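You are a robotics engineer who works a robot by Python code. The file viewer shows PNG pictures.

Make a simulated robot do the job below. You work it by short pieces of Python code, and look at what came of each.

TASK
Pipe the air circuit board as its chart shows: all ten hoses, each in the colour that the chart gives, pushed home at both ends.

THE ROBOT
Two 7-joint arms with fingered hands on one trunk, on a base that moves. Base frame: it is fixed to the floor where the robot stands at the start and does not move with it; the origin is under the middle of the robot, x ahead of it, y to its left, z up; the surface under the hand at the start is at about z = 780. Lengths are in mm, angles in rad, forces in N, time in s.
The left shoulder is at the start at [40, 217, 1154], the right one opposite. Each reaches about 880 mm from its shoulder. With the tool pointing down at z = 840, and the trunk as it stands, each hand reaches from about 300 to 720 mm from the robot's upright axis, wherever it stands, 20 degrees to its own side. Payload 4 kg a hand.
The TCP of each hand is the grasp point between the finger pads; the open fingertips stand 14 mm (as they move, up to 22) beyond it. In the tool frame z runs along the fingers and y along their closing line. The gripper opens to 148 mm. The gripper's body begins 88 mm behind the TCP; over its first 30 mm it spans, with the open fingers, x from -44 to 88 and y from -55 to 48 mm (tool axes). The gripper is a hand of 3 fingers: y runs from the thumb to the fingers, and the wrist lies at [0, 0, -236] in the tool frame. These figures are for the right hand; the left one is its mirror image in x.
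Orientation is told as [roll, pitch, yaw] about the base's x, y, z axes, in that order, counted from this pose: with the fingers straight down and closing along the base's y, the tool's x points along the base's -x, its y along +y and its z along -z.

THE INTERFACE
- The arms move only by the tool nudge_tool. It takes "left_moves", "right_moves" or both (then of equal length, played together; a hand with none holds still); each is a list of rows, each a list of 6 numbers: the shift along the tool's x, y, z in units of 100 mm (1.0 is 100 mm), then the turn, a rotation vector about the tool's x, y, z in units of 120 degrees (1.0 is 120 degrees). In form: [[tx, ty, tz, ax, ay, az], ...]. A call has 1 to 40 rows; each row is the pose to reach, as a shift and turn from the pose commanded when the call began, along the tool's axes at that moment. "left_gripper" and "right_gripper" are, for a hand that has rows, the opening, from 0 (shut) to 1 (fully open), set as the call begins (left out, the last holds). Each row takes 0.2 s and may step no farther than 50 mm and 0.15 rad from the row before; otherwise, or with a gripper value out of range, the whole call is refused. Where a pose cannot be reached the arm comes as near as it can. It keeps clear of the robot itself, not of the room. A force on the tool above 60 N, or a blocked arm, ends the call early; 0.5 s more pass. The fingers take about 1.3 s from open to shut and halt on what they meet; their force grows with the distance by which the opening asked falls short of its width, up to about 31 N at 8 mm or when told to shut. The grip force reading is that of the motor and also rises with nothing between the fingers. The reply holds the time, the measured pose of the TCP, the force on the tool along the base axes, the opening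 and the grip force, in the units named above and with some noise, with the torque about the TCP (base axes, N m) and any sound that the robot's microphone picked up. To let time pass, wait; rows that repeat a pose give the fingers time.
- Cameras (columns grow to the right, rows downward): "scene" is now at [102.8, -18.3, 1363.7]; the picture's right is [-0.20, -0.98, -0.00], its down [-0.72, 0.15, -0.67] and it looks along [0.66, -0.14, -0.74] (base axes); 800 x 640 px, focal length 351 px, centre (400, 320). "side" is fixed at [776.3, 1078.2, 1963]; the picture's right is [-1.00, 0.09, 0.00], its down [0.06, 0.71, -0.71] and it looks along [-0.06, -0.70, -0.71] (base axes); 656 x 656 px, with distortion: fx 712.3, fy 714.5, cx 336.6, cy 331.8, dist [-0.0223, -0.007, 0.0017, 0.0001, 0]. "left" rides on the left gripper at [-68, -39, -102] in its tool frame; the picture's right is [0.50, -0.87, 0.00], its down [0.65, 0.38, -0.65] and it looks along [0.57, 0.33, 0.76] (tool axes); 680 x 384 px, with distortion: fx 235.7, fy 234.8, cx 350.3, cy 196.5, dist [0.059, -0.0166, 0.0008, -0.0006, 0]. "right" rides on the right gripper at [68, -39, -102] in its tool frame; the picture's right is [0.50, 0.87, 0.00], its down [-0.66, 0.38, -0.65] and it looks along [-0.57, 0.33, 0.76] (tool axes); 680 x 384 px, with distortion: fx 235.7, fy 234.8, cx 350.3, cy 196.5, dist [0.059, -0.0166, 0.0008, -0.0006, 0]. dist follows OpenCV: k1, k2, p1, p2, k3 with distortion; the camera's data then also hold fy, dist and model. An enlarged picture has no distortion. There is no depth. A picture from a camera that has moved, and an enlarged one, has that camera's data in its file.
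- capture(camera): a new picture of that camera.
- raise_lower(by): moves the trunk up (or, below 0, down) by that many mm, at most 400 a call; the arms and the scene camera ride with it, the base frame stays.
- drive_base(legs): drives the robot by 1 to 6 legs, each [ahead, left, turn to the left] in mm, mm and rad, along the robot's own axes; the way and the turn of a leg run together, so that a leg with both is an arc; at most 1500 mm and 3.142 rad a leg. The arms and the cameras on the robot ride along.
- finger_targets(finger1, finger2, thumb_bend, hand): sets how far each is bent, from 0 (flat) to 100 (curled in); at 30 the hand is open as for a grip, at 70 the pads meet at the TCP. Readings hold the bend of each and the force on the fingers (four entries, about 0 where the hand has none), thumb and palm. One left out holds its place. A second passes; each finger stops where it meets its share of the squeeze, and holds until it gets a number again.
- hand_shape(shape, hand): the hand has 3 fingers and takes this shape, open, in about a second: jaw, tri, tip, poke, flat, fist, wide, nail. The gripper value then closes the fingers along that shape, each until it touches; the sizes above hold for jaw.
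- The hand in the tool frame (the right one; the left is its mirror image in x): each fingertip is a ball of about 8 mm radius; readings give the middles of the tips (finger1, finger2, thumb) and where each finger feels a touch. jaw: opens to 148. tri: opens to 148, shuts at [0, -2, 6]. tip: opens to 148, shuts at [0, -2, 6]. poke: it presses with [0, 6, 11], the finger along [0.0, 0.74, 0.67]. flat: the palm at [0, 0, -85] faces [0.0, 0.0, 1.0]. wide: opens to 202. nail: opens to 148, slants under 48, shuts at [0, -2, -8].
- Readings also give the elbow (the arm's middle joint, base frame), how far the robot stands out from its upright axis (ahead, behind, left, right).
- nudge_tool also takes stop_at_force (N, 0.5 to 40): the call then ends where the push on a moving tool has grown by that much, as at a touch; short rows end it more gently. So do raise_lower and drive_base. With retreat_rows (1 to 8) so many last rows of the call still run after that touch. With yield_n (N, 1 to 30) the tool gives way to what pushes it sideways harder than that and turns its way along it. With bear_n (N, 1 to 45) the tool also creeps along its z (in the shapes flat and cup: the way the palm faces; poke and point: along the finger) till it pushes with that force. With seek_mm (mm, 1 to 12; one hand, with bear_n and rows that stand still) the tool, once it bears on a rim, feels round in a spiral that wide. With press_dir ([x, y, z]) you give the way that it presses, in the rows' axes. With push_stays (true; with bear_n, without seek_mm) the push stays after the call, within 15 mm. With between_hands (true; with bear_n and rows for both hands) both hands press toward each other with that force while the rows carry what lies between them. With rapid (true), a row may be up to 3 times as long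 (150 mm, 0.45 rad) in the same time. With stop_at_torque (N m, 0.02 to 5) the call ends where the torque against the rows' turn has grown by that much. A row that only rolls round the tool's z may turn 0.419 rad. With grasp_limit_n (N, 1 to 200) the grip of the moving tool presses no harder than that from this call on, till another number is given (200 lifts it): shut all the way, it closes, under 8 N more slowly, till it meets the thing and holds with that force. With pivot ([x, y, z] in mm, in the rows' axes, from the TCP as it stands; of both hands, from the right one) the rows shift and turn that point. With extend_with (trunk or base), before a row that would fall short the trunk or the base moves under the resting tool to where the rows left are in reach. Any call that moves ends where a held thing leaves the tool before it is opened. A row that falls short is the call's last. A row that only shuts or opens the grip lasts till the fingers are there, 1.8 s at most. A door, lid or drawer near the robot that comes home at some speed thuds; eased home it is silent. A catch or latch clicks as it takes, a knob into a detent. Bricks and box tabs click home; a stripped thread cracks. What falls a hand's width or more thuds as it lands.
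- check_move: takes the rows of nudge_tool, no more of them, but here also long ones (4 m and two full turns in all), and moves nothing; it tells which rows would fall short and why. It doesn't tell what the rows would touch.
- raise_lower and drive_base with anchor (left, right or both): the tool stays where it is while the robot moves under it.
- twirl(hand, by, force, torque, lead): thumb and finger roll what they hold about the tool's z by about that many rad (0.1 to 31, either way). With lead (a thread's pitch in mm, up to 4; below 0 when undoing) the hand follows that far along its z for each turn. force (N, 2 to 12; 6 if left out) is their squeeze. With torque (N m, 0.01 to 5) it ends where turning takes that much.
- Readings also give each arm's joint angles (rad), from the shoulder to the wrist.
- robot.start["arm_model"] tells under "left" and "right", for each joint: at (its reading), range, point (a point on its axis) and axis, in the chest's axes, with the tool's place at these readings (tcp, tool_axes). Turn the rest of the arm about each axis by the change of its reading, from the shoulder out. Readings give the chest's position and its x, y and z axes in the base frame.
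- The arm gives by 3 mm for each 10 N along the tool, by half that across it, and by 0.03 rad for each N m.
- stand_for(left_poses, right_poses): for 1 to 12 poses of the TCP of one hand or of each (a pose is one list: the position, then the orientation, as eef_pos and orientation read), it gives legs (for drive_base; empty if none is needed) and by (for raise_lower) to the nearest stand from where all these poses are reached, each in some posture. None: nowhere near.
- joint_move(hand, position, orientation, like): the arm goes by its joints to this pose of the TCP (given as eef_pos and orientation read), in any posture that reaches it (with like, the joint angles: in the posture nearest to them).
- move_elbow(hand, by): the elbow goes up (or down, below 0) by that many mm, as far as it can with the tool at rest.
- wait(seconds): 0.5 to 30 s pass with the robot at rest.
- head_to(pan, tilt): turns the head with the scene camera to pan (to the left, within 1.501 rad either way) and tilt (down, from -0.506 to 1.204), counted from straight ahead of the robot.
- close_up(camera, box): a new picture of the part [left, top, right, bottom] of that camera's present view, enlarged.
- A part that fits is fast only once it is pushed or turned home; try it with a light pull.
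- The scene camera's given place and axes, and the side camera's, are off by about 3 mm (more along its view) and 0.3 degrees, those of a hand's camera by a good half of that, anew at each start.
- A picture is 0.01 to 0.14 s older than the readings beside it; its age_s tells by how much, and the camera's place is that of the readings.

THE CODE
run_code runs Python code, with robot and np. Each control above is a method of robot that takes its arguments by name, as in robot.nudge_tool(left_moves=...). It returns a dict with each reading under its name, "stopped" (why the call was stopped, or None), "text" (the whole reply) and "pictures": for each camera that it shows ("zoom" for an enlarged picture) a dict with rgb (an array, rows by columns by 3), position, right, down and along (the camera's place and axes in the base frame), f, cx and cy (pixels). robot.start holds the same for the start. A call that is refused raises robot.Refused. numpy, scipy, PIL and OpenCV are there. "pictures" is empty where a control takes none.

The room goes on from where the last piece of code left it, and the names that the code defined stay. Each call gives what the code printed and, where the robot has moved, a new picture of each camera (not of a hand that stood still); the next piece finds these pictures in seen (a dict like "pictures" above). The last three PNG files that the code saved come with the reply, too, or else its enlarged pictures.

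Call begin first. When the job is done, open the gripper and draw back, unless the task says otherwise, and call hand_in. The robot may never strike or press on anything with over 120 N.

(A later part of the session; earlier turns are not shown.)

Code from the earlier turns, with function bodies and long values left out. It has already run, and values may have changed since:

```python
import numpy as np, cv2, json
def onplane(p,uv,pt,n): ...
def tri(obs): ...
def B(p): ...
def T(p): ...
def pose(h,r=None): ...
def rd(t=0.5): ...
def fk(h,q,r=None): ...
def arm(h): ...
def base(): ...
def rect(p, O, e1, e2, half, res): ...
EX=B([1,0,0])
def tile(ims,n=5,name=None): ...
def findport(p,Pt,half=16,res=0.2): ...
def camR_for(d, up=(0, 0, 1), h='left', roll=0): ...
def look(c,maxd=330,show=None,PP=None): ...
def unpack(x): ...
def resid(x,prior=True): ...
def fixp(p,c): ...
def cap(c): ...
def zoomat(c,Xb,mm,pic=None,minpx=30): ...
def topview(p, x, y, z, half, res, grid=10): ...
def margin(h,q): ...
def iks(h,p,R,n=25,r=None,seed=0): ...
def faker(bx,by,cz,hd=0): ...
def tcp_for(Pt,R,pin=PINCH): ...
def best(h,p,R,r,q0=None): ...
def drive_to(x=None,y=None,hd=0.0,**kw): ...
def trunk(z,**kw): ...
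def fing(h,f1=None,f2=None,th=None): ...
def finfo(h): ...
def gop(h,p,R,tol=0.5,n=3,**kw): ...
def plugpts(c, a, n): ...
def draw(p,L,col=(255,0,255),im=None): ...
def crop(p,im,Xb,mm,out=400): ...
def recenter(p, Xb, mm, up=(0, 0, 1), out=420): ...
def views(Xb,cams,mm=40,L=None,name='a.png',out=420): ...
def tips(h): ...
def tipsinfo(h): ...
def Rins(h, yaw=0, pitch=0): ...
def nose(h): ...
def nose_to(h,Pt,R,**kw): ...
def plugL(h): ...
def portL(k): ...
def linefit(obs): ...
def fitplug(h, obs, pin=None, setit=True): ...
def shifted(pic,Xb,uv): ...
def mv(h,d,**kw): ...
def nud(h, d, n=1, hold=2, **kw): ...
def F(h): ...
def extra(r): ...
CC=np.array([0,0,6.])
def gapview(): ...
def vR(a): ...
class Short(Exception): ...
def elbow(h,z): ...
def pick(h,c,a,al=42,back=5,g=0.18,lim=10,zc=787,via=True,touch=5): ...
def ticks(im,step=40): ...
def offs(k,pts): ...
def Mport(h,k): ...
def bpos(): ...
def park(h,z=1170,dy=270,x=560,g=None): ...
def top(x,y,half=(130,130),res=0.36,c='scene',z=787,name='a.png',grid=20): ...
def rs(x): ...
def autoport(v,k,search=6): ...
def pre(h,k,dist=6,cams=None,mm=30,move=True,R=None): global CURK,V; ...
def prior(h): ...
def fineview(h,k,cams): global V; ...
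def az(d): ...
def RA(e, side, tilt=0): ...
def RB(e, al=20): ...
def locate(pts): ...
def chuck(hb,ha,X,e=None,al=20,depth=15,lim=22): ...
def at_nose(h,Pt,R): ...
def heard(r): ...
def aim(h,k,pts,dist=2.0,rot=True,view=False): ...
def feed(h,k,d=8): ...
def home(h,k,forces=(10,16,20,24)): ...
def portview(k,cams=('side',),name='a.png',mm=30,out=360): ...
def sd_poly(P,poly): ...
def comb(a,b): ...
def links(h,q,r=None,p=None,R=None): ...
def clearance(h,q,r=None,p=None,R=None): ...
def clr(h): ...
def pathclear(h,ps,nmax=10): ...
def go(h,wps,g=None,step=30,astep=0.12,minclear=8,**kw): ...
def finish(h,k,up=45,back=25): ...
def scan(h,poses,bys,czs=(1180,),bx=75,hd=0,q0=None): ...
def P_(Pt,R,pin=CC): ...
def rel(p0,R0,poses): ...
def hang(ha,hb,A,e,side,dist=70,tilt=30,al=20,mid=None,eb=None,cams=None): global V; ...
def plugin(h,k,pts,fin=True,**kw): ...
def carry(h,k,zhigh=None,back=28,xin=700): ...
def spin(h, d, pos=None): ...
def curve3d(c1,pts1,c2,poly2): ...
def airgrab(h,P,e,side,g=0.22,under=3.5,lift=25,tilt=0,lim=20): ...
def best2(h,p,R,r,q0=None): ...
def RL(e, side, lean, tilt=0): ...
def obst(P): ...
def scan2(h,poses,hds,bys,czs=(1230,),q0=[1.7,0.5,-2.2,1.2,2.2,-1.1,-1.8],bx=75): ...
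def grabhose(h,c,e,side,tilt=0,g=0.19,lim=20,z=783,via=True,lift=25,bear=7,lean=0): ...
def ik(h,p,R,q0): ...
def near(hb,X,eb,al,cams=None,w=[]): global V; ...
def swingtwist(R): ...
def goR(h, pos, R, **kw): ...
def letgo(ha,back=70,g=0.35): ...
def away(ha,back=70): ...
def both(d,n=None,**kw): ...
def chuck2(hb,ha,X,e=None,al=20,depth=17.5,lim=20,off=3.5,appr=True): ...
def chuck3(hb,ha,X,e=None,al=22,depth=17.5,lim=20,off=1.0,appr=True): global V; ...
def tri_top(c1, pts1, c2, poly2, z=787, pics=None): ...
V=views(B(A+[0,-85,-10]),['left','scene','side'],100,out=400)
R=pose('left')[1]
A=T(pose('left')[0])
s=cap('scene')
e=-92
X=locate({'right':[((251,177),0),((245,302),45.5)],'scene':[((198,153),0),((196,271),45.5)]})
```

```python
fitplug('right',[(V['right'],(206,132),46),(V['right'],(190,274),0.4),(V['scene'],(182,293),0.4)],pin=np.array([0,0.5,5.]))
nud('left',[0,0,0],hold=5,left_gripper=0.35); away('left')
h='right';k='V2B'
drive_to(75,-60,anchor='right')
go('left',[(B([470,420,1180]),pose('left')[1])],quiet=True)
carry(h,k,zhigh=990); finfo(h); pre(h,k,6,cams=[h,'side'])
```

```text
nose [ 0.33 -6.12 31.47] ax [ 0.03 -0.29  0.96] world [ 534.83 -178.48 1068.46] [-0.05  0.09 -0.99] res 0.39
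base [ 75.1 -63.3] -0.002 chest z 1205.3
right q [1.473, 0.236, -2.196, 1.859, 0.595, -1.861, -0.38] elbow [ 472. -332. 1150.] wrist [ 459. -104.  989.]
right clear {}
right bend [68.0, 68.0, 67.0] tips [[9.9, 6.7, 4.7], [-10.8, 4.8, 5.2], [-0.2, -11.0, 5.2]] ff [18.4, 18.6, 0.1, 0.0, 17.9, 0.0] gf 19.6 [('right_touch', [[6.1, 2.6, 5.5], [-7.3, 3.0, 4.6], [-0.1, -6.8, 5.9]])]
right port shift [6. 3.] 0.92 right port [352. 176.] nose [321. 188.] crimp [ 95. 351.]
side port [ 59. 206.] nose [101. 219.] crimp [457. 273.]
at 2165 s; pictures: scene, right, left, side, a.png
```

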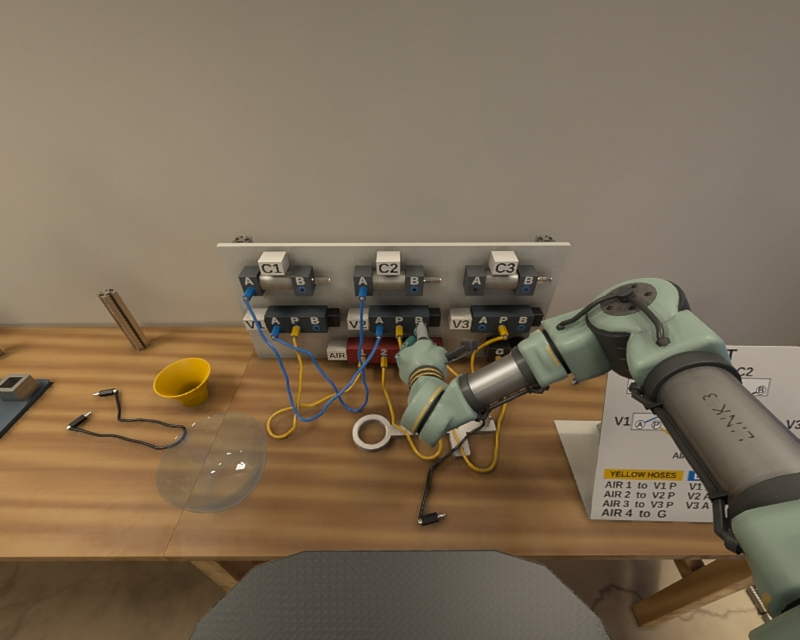

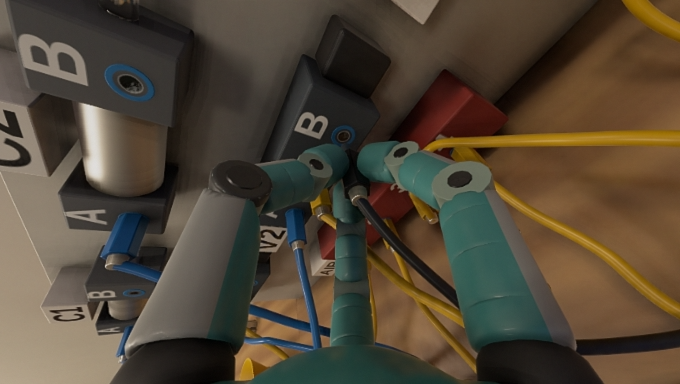

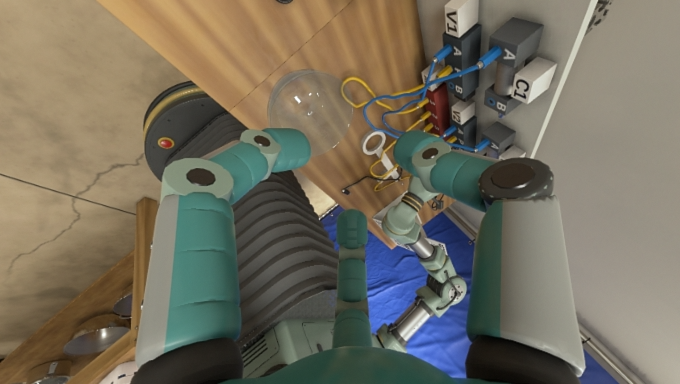

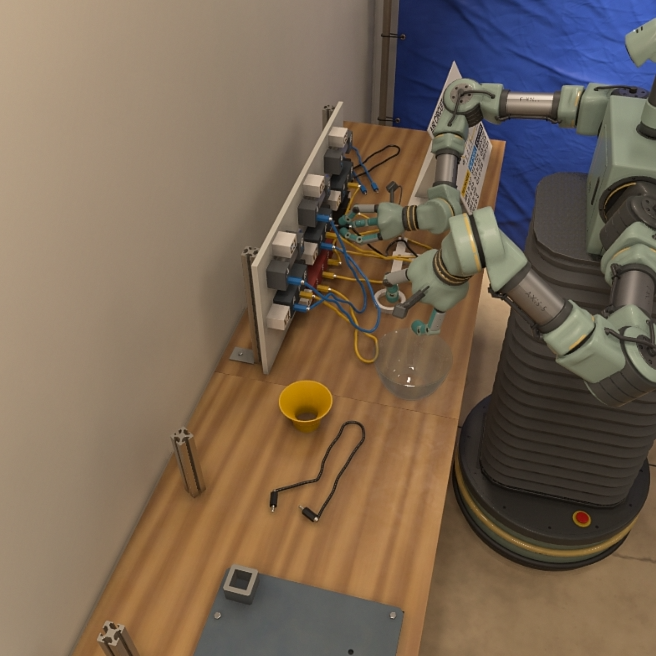

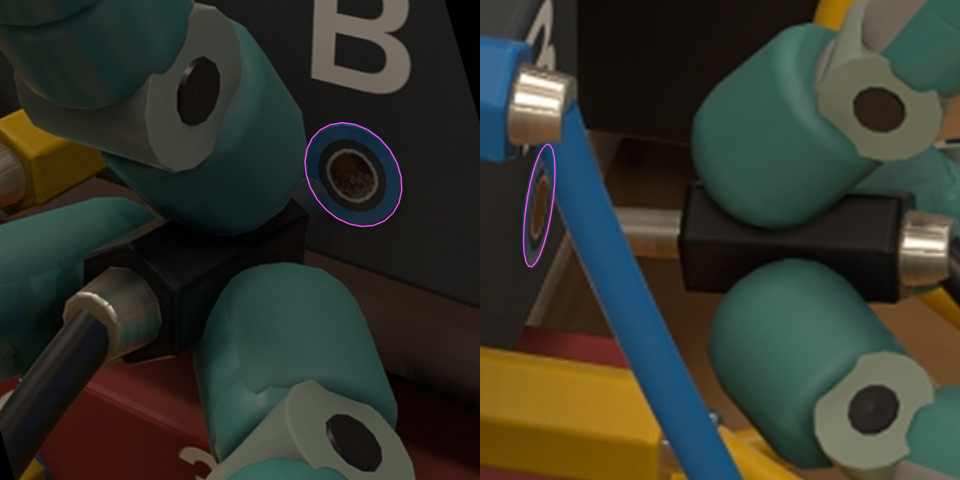

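```python
ok=plugin(h,k,{h:[((303,198),0.4),((92,325),46)],'side':[((140,229),None),((203,233),12),((469,250),46)]})
if ok: portview(k,('side',h))
```

```text
nose [-0.95 -5.11 30.22] ax [-0.01 -0.19  0.98] world [740.   -94.89 916.15] [ 0.99  0.04 -0.1 ] res 0.44
tool z [ 0.98 -0.01 -0.19]
right clear {}
feed [ 6.2  0.1 -0.6] F [-2.6 -0.1 -0.3] None []
10 [ 6.1  0.2 -0.3] [-6.  -0.6 -0. ] [-0.01  0.03  0.07] None []
16 [10.8 -1.  -0.7] [-11.8  -1.    0.6] [-0.02  0.04  0.07] None ['heard: snap']
snap True
pull [ 5.4  2.3 -0. ]
held True F after [ 0.5 -0.7 -0.5]
at 2179 s; pictures: scene, right, side, a.png
```

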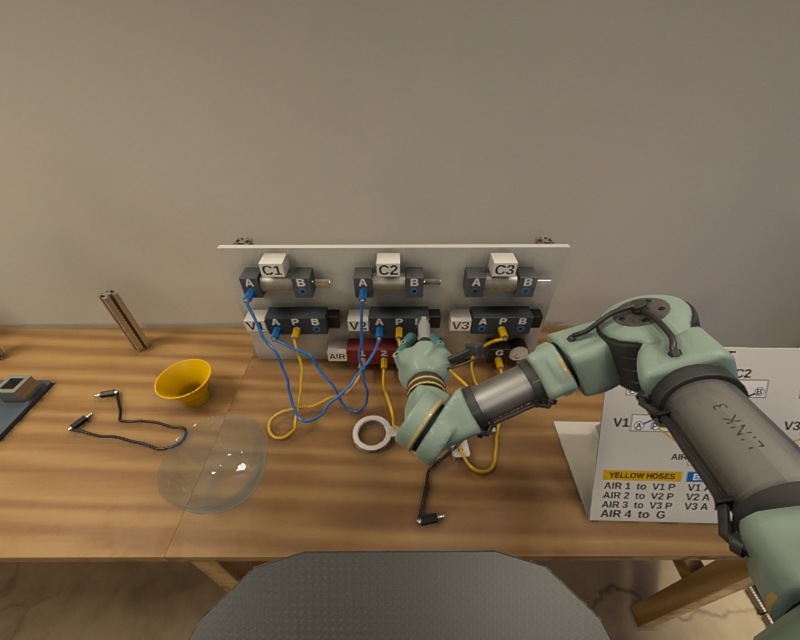

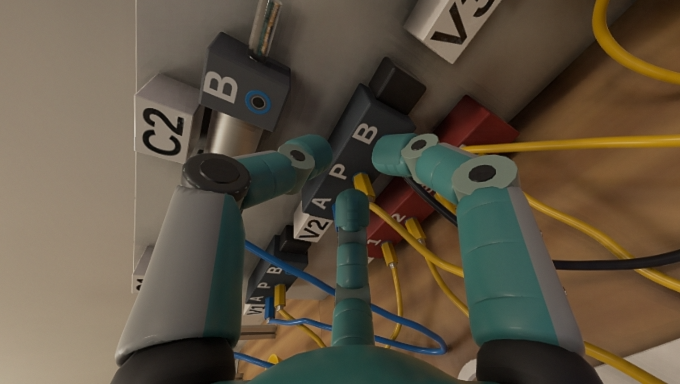

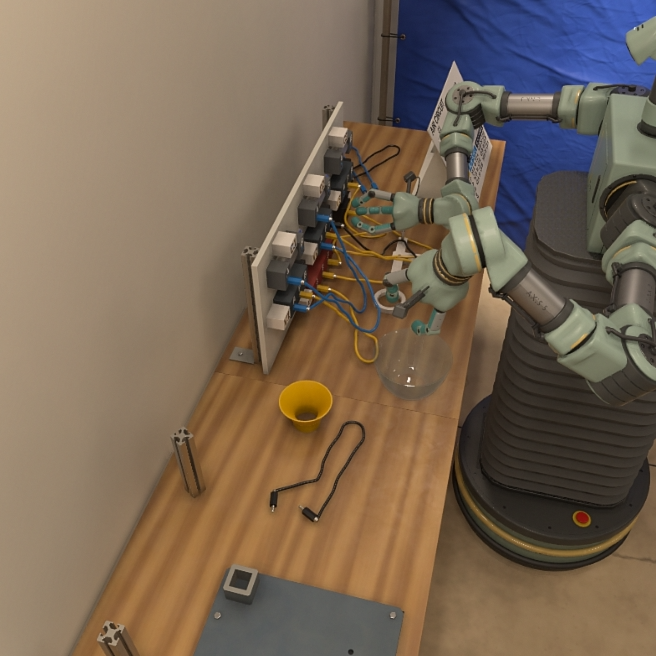

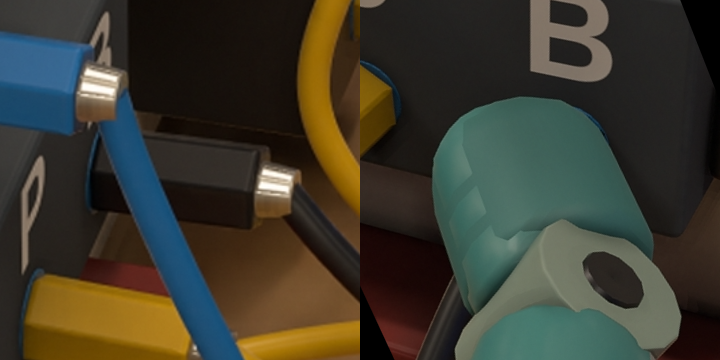

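```python
park('right',z=1170,dy=290,x=540); drive_to(75,450)
R=RA(83,-1); P=np.array([574,537,0.])
goR('left',[540,640,1080],R,g=0.19)
go('left',[(tcp_for(P+[0,0,890],R,CC),R)],quiet=True); arm('left'); clr('left'); rd()
top(580,540,half=(100,70),res=0.25,c='left',grid=10)
```

```text
base [ 67.9 458.5] 0.004 chest z 1203.9
left q [1.433, 0.398, -1.592, 1.651, 2.012, -1.829, -1.438] elbow [ 455.  791. 1155.] wrist [ 570.  537. 1133.]
left clear {}
at 2193 s; pictures: scene, right, left, side, a.png
```

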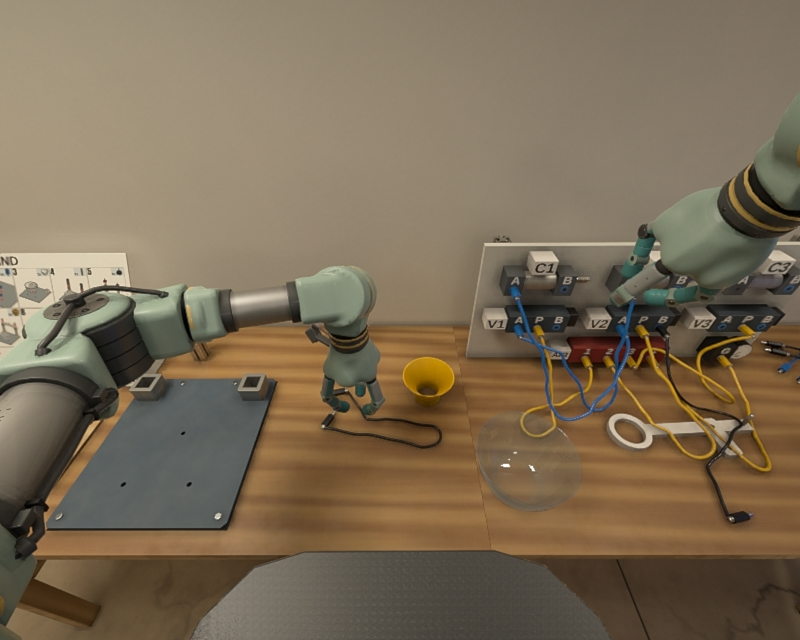

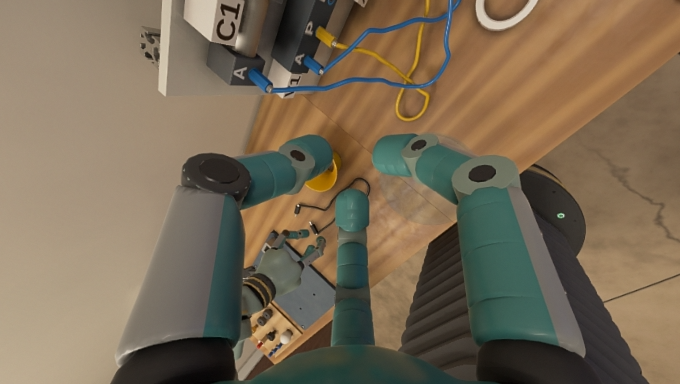

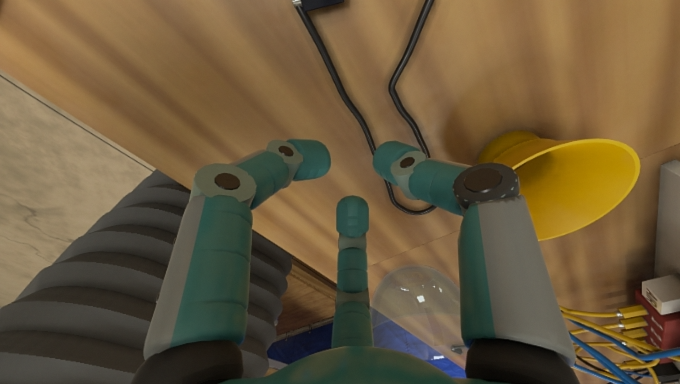

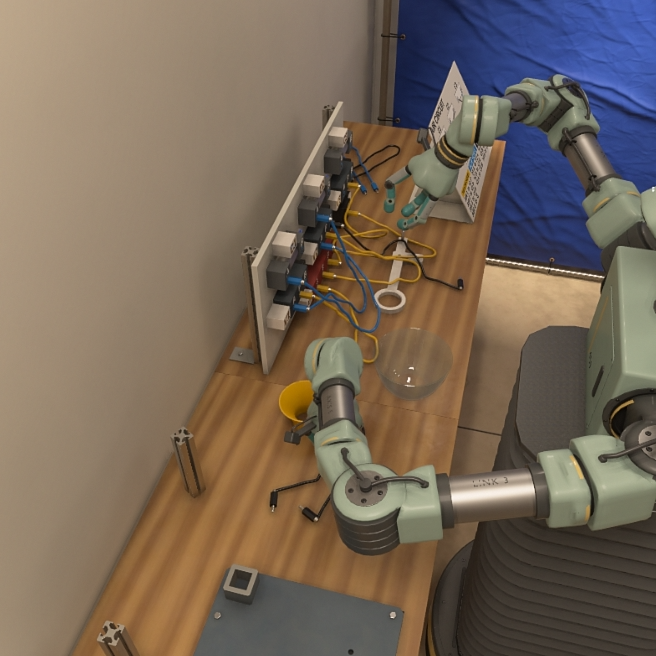

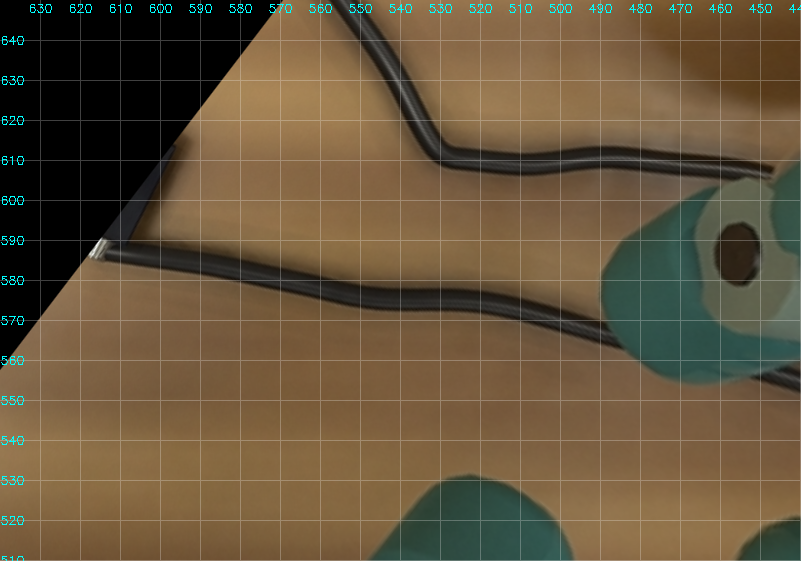

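```python
grabhose('left',(575.5,543),85,-1,via=False,lift=40)
R=pose('left')[1]
go('left',[(B([550,580,900]),R),(B([520,610,1020]),RA(110,-1))],step=15,astep=0.07,quiet=True); arm('left'); rd(1)
```

```text
left clear {}
down: tips [[567.0, 561.7, 787.9], [564.0, 522.9, 787.3], [598.5, 539.4, 787.8]] F [0.4 0.3 5.3] [2.2, 2.2, 0.0, 0.0, 1.3, 0.1]
shut z [790.4 790.2 791. ] [0.2 0.4 7.9]
left clear {}
tips [[-7.5, 5.1, 7.0], [6.1, 4.1, 7.2], [0.0, -4.2, 6.6]] w 0.0 None
left q [1.78, 0.646, -1.676, 1.96, 2.318, -1.848, -0.916] elbow [ 412.  873. 1265.] wrist [ 516.  614. 1258.]
at 2207 s; pictures: scene, left, side
```

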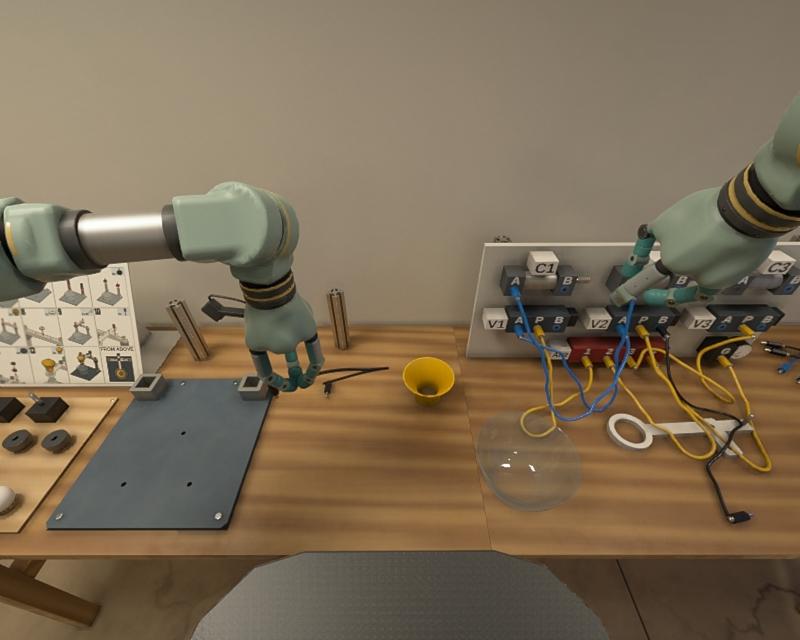

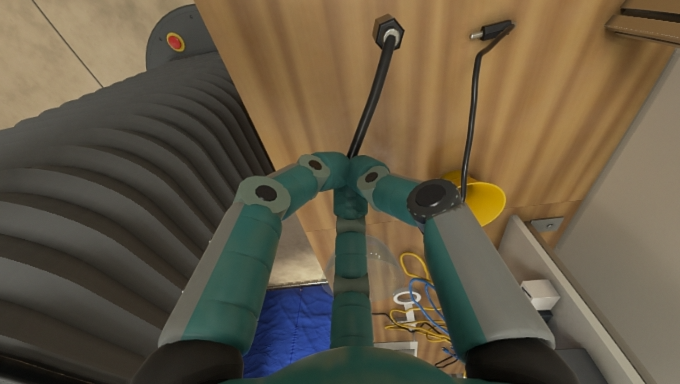

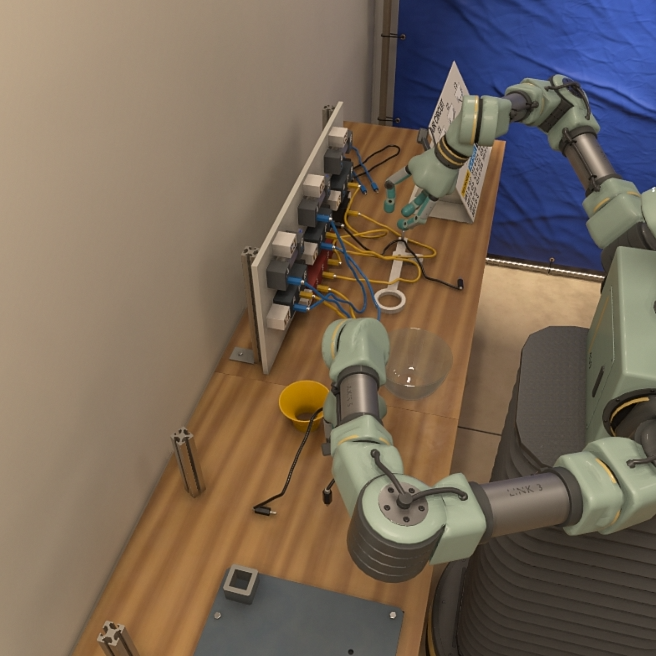

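```python
trunk(1328)
go('left',[(B([530,600,1220]),RA(140,-1)),(B([520,590,1250]),RA(200,-1,10)),(B([510,570,1290]),RA(245,-1,30)),(B([510,555,1345]),RA(265,-1,45))],step=15,astep=0.06,quiet=True); arm('left'); rd(2)
V=views(B([510,570,1100]),['scene','right','side'],300,out=500)
```

```text
left q [1.834, 0.838, -1.326, 1.803, 2.749, -1.532, 1.419] elbow [ 364.  929. 1405.] wrist [ 518.  724. 1516.]
at 2226 s; pictures: scene, right, left, side, a.png
```

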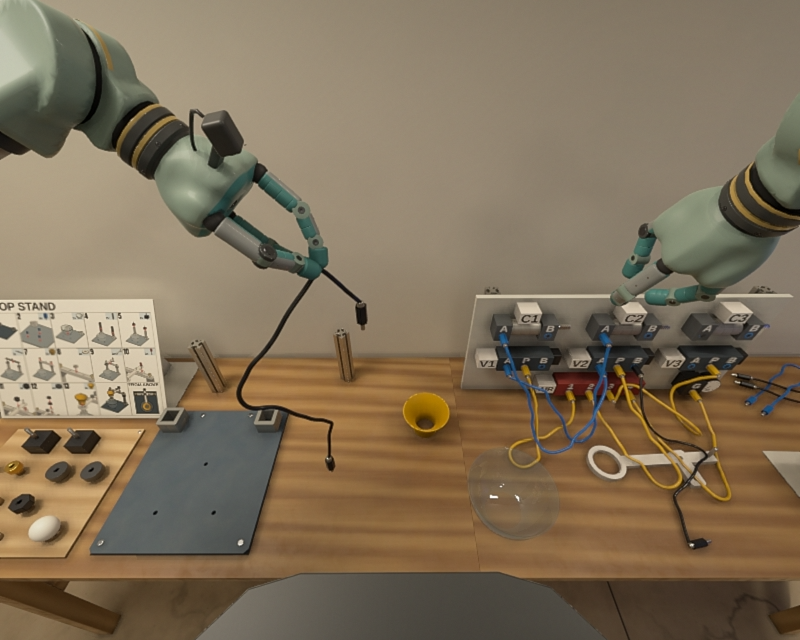

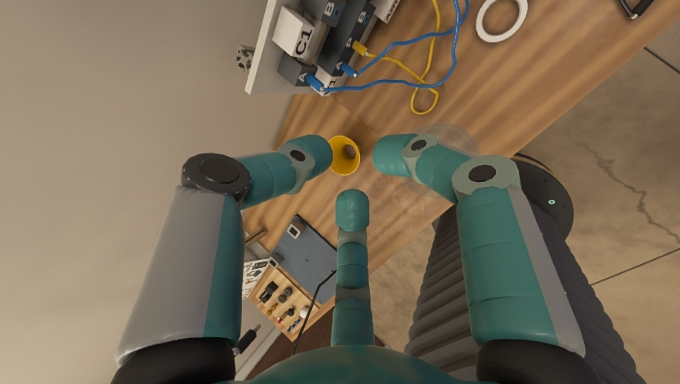

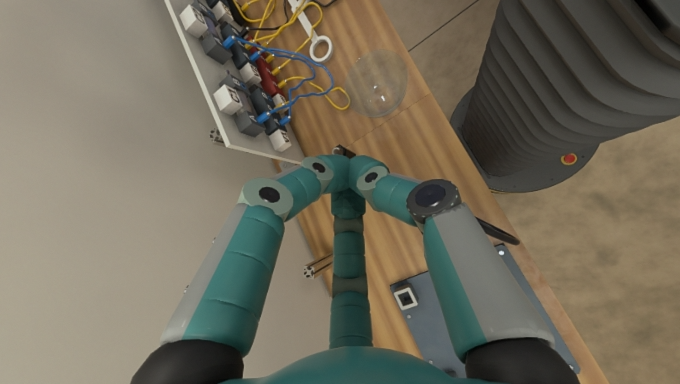

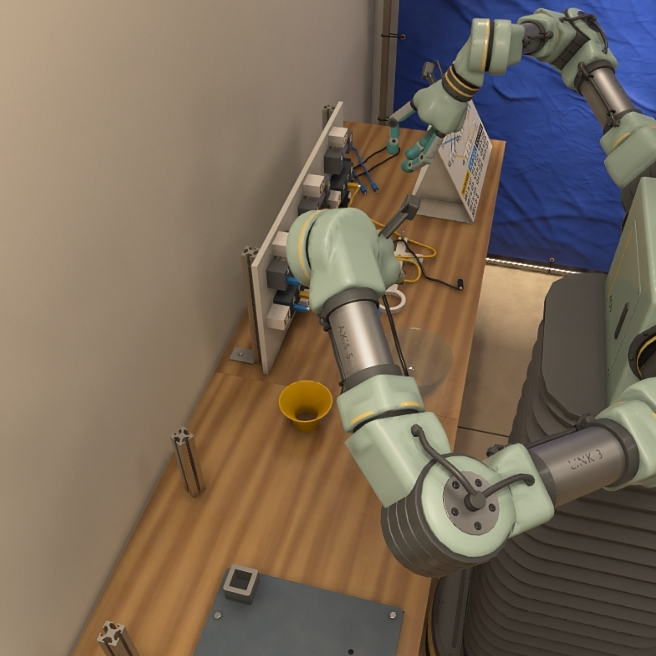

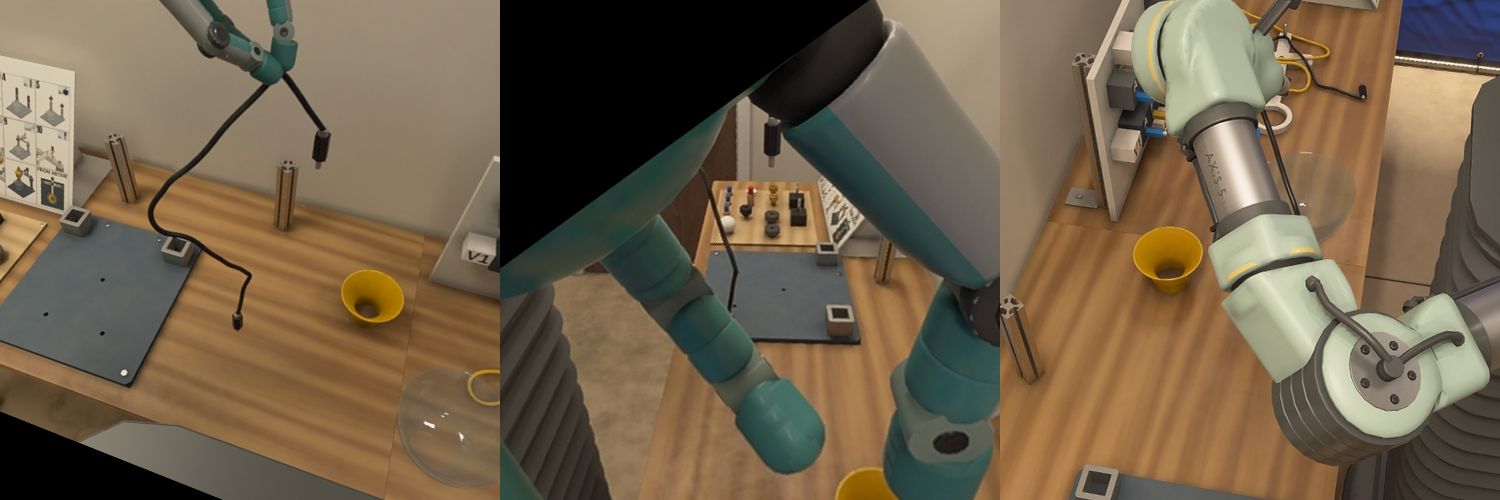

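```python
A=T(pose('left')[0]); finfo('left')
print(T(tri([(V['scene'],(237,329)),(V['right'],(232,318))])[0]))
V=views(B(A+[0,-15,-15]),['scene','left'],45,out=500)
```

```text
left bend [71.0, 70.0, 70.0] tips [[-5.2, 4.0, 5.3], [5.9, 6.7, 7.1], [0.0, -4.2, 6.6]] ff [0.0, 0.1, 0.0, 0.0, 0.0, 0.0] gf 20.0 []
[477.37 579.58 975.  ]
at 2226 s; pictures: a.png
```

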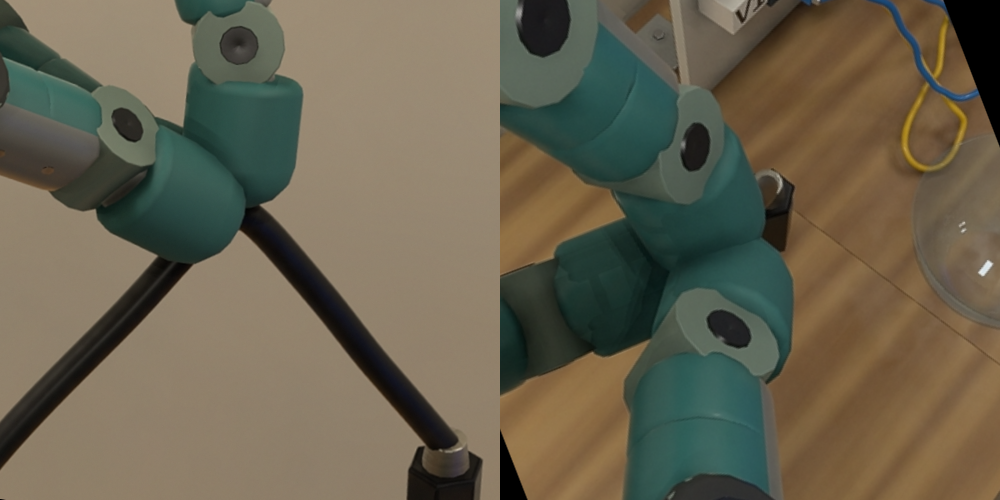

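```python
go('left',[(B([540,560,1260]),RA(265,-1,30))],step=15,astep=0.05,quiet=True)
trunk(1205)
go('left',[(B([545,555,1020]),RA(265,-1,15)),(B([545,530,900]),RA(265,-1,10))],step=15,astep=0.05,quiet=True); arm('left'); rd(1)
```

```text
left q [1.475, 0.51, -1.674, 1.798, 1.953, -1.518, 1.637] elbow [ 441.  829. 1173.] wrist [ 545.  572. 1135.]
at 2236 s; pictures: scene, right, left, side
```

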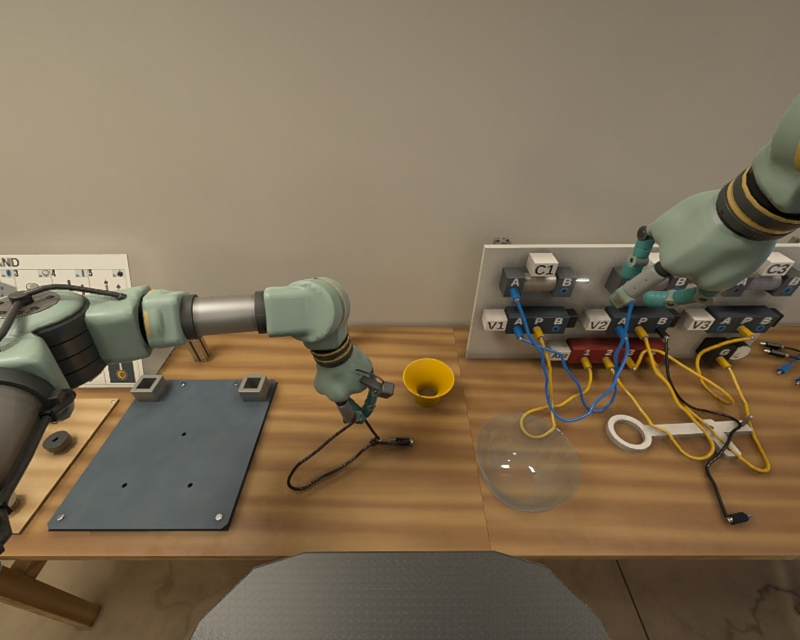

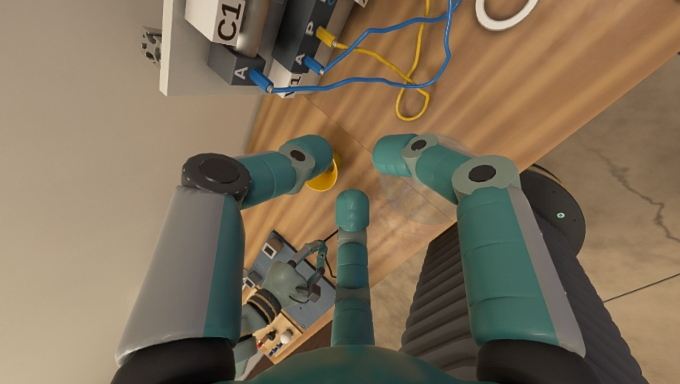

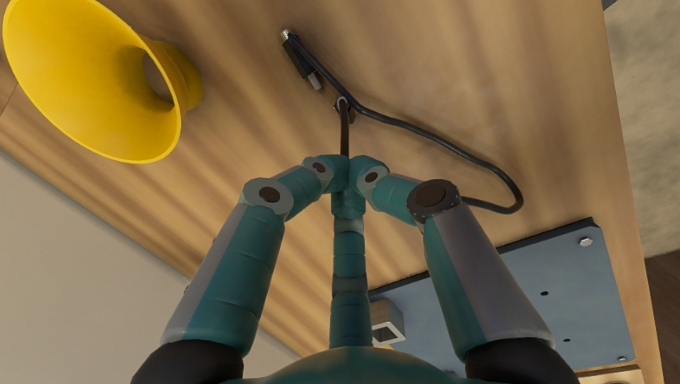

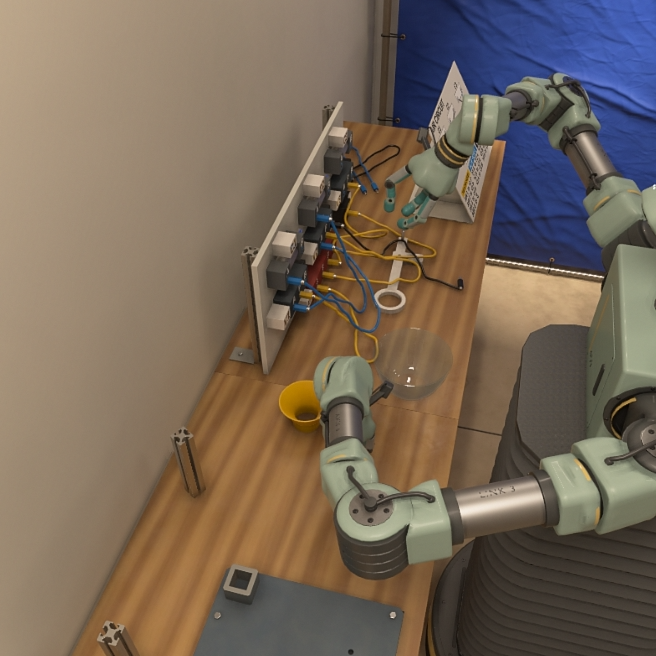

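```python
R=RA(265,-1)
go('left',[(B([610,570,895]),R),(B([620,600,830]),R),(B([622,615,805]),R)],step=10,astep=0.05,quiet=True)
nud('left',[0,0,0],hold=5,left_gripper=0.19); nud('left',[0,0,60],n=3,hold=0)
R=RA(-70,-1); go('left',[(tcp_for([530,540,900],R,CC),R)],quiet=True); rd()
top(540,530,half=(130,100),res=0.3,c='left',grid=10); top(540,560,half=(190,140),res=0.4,c='scene',grid=20,name='b.png')
```

```text
at 2245 s; pictures: scene, left, side, a.png, b.png
```

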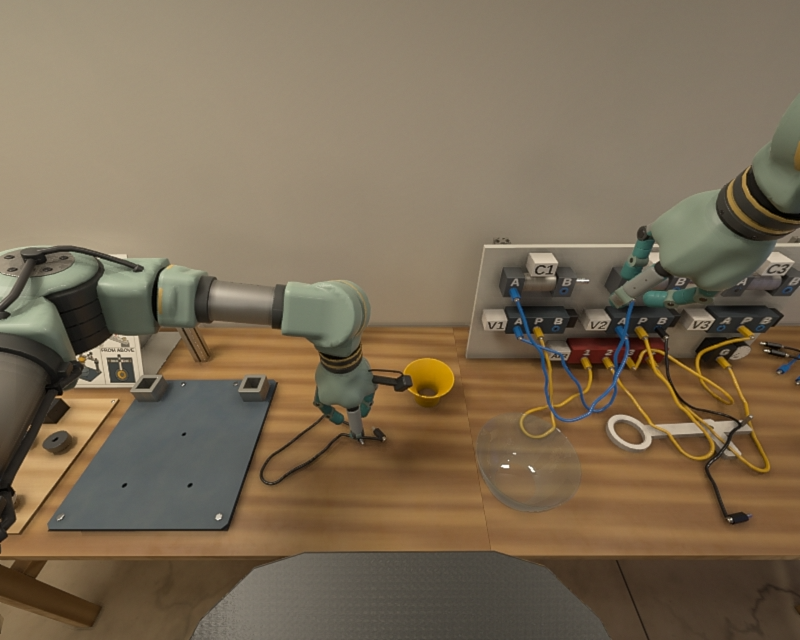

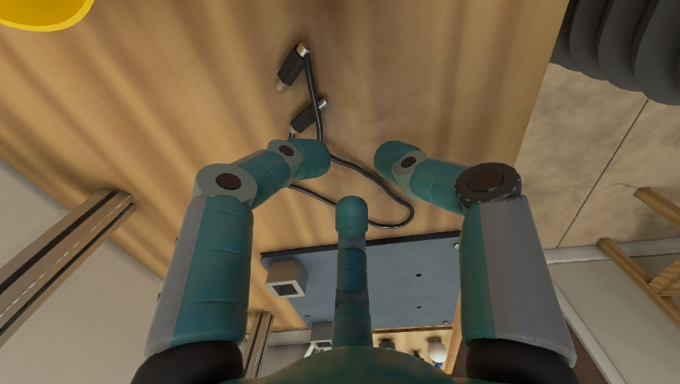

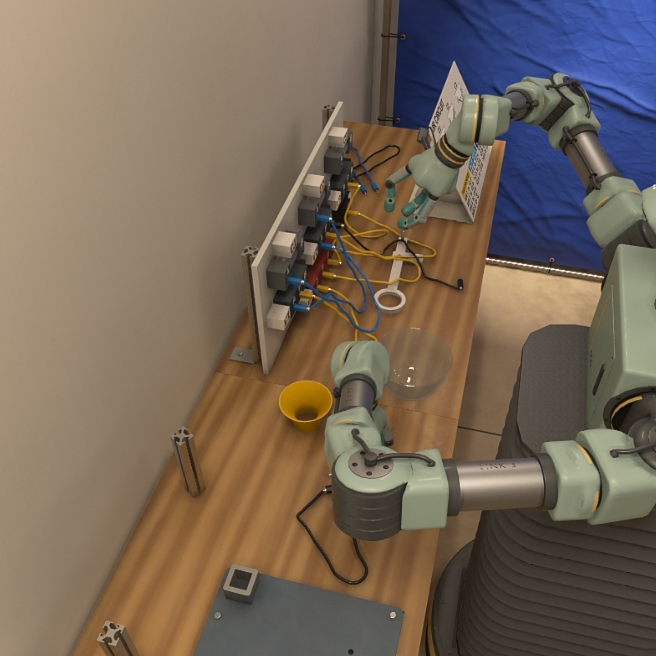

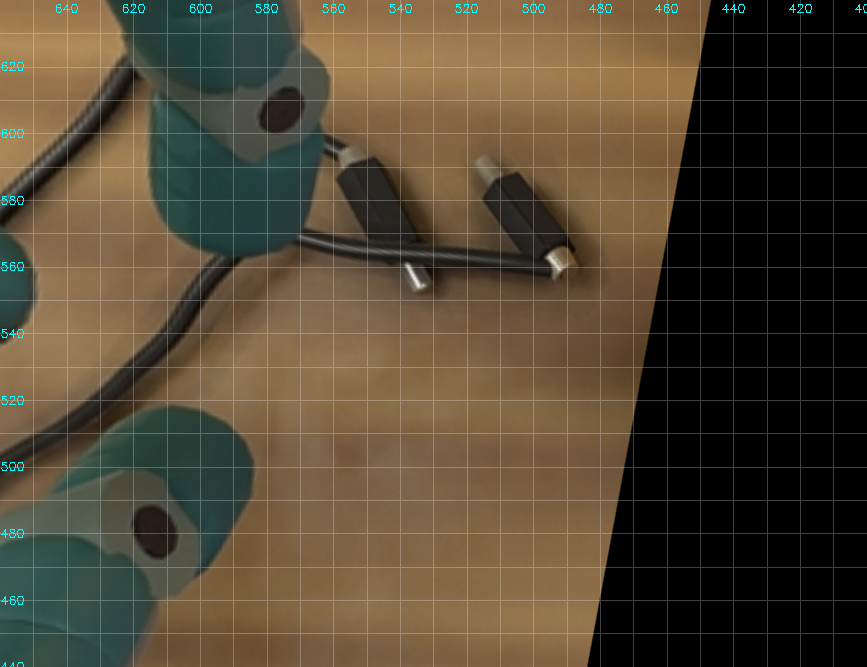

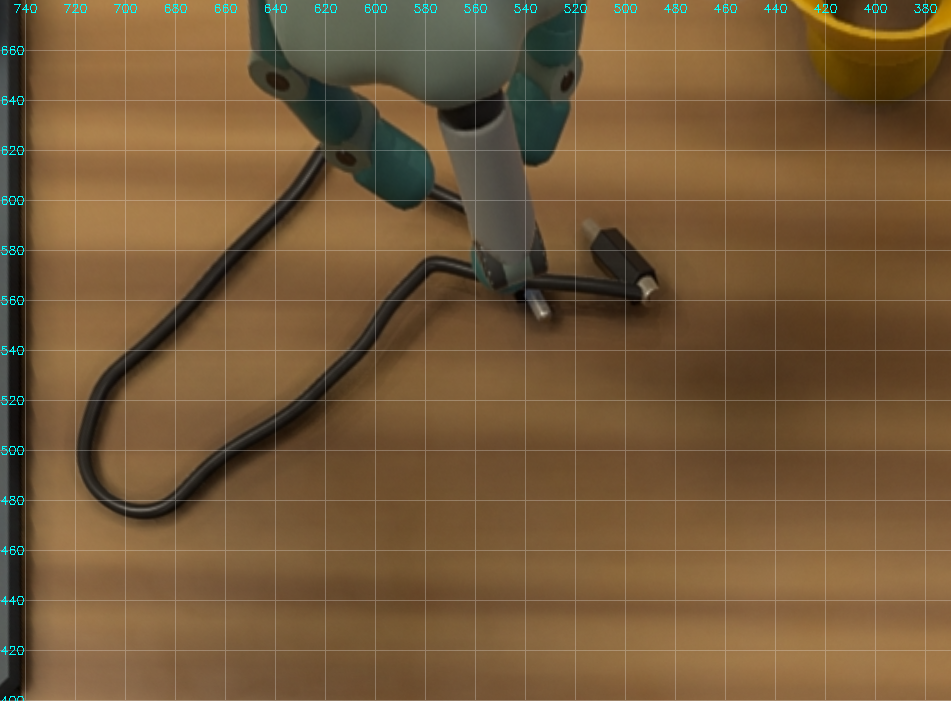

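```python
R=RA(-52,-1); P=np.array([524,626,0.])
goR('left',T(tcp_for(P+[0,0,890],R,CC)),R,g=0.19); arm('left'); rd()
top(530,620,half=(70,70),res=0.25,c='left',grid=10)
```

```text
left q [1.637, 0.646, -1.908, 1.937, 1.953, -1.51, 2.393] elbow [ 418.  873. 1218.] wrist [ 521.  627. 1136.]
at 2247 s; pictures: scene, left, side, a.png
```

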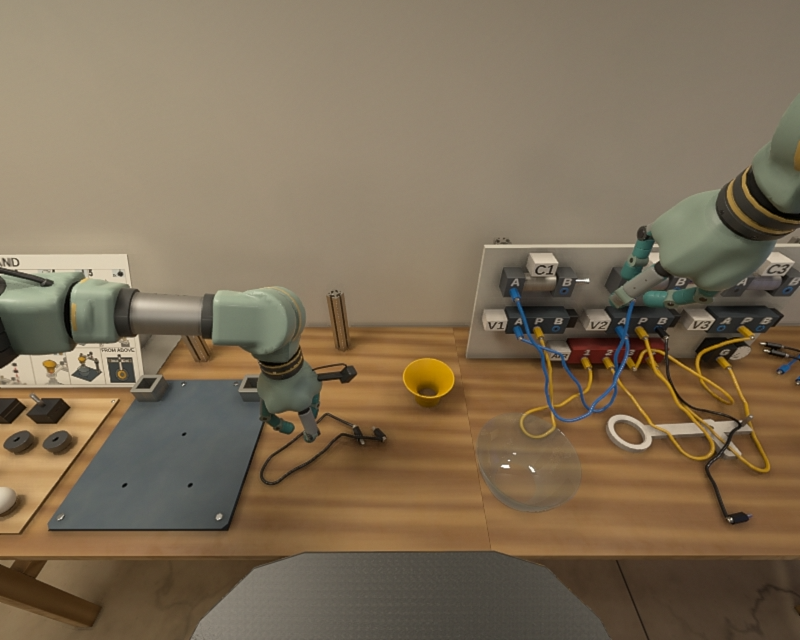

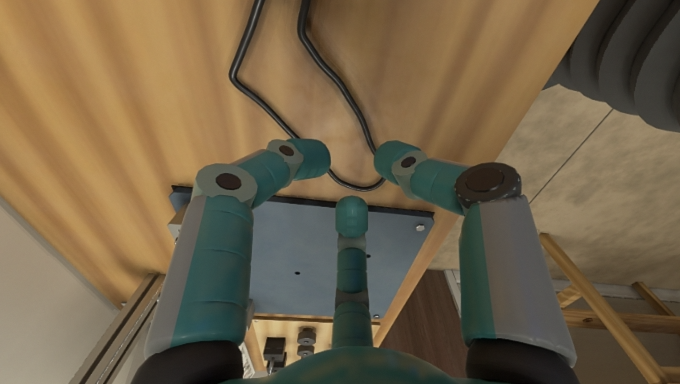

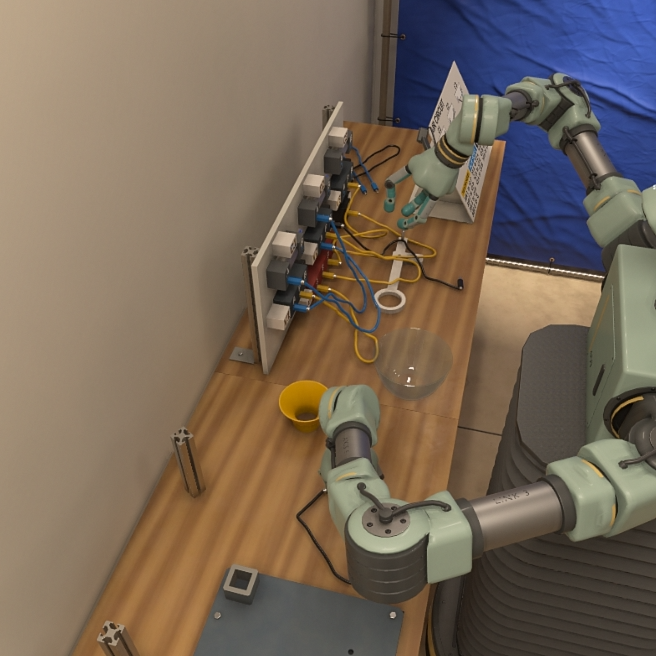

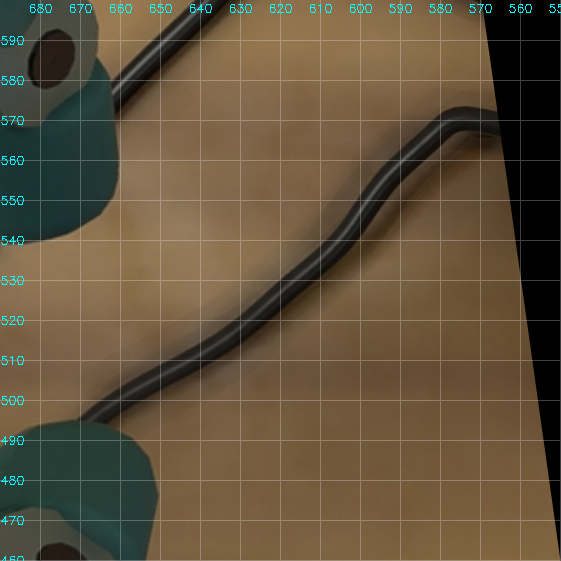

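```python
grabhose('left',(522.5,624),-52,-1,via=False,lift=40)
R=pose('left')[1]
go('left',[(B([525,620,900]),R),(B([525,600,1000]),RA(-75,-1,15)),(B([520,580,1100]),RA(-95,-1,30))],step=15,astep=0.07,quiet=True); arm('left'); rd(1.5)
A=T(pose('left')[0]); V=views(B(A+[0,-15,-15]),['scene','left'],60,out=500)
```

```text
left clear {}
down: tips [[542.3, 617.4, 789.3], [518.6, 646.8, 790.0], [504.8, 612.0, 789.6]] F [-0.5 -0.2  5.4] [2.3, 0.1, 0.0, 0.0, 5.4, 0.0]
shut z [790. 788. 788.] [-1.  -0.6  7.2]
left clear {}
tips [[1.5, 5.8, 2.0], [9.7, 4.5, 6.4], [0.1, -10.1, 6.9]] w 0.5 None
left q [1.756, 0.838, -1.482, 1.913, 2.492, -1.538, 1.438] elbow [ 370.  929. 1252.] wrist [ 522.  701. 1305.]
at 2265 s; pictures: scene, left, side, a.png
```

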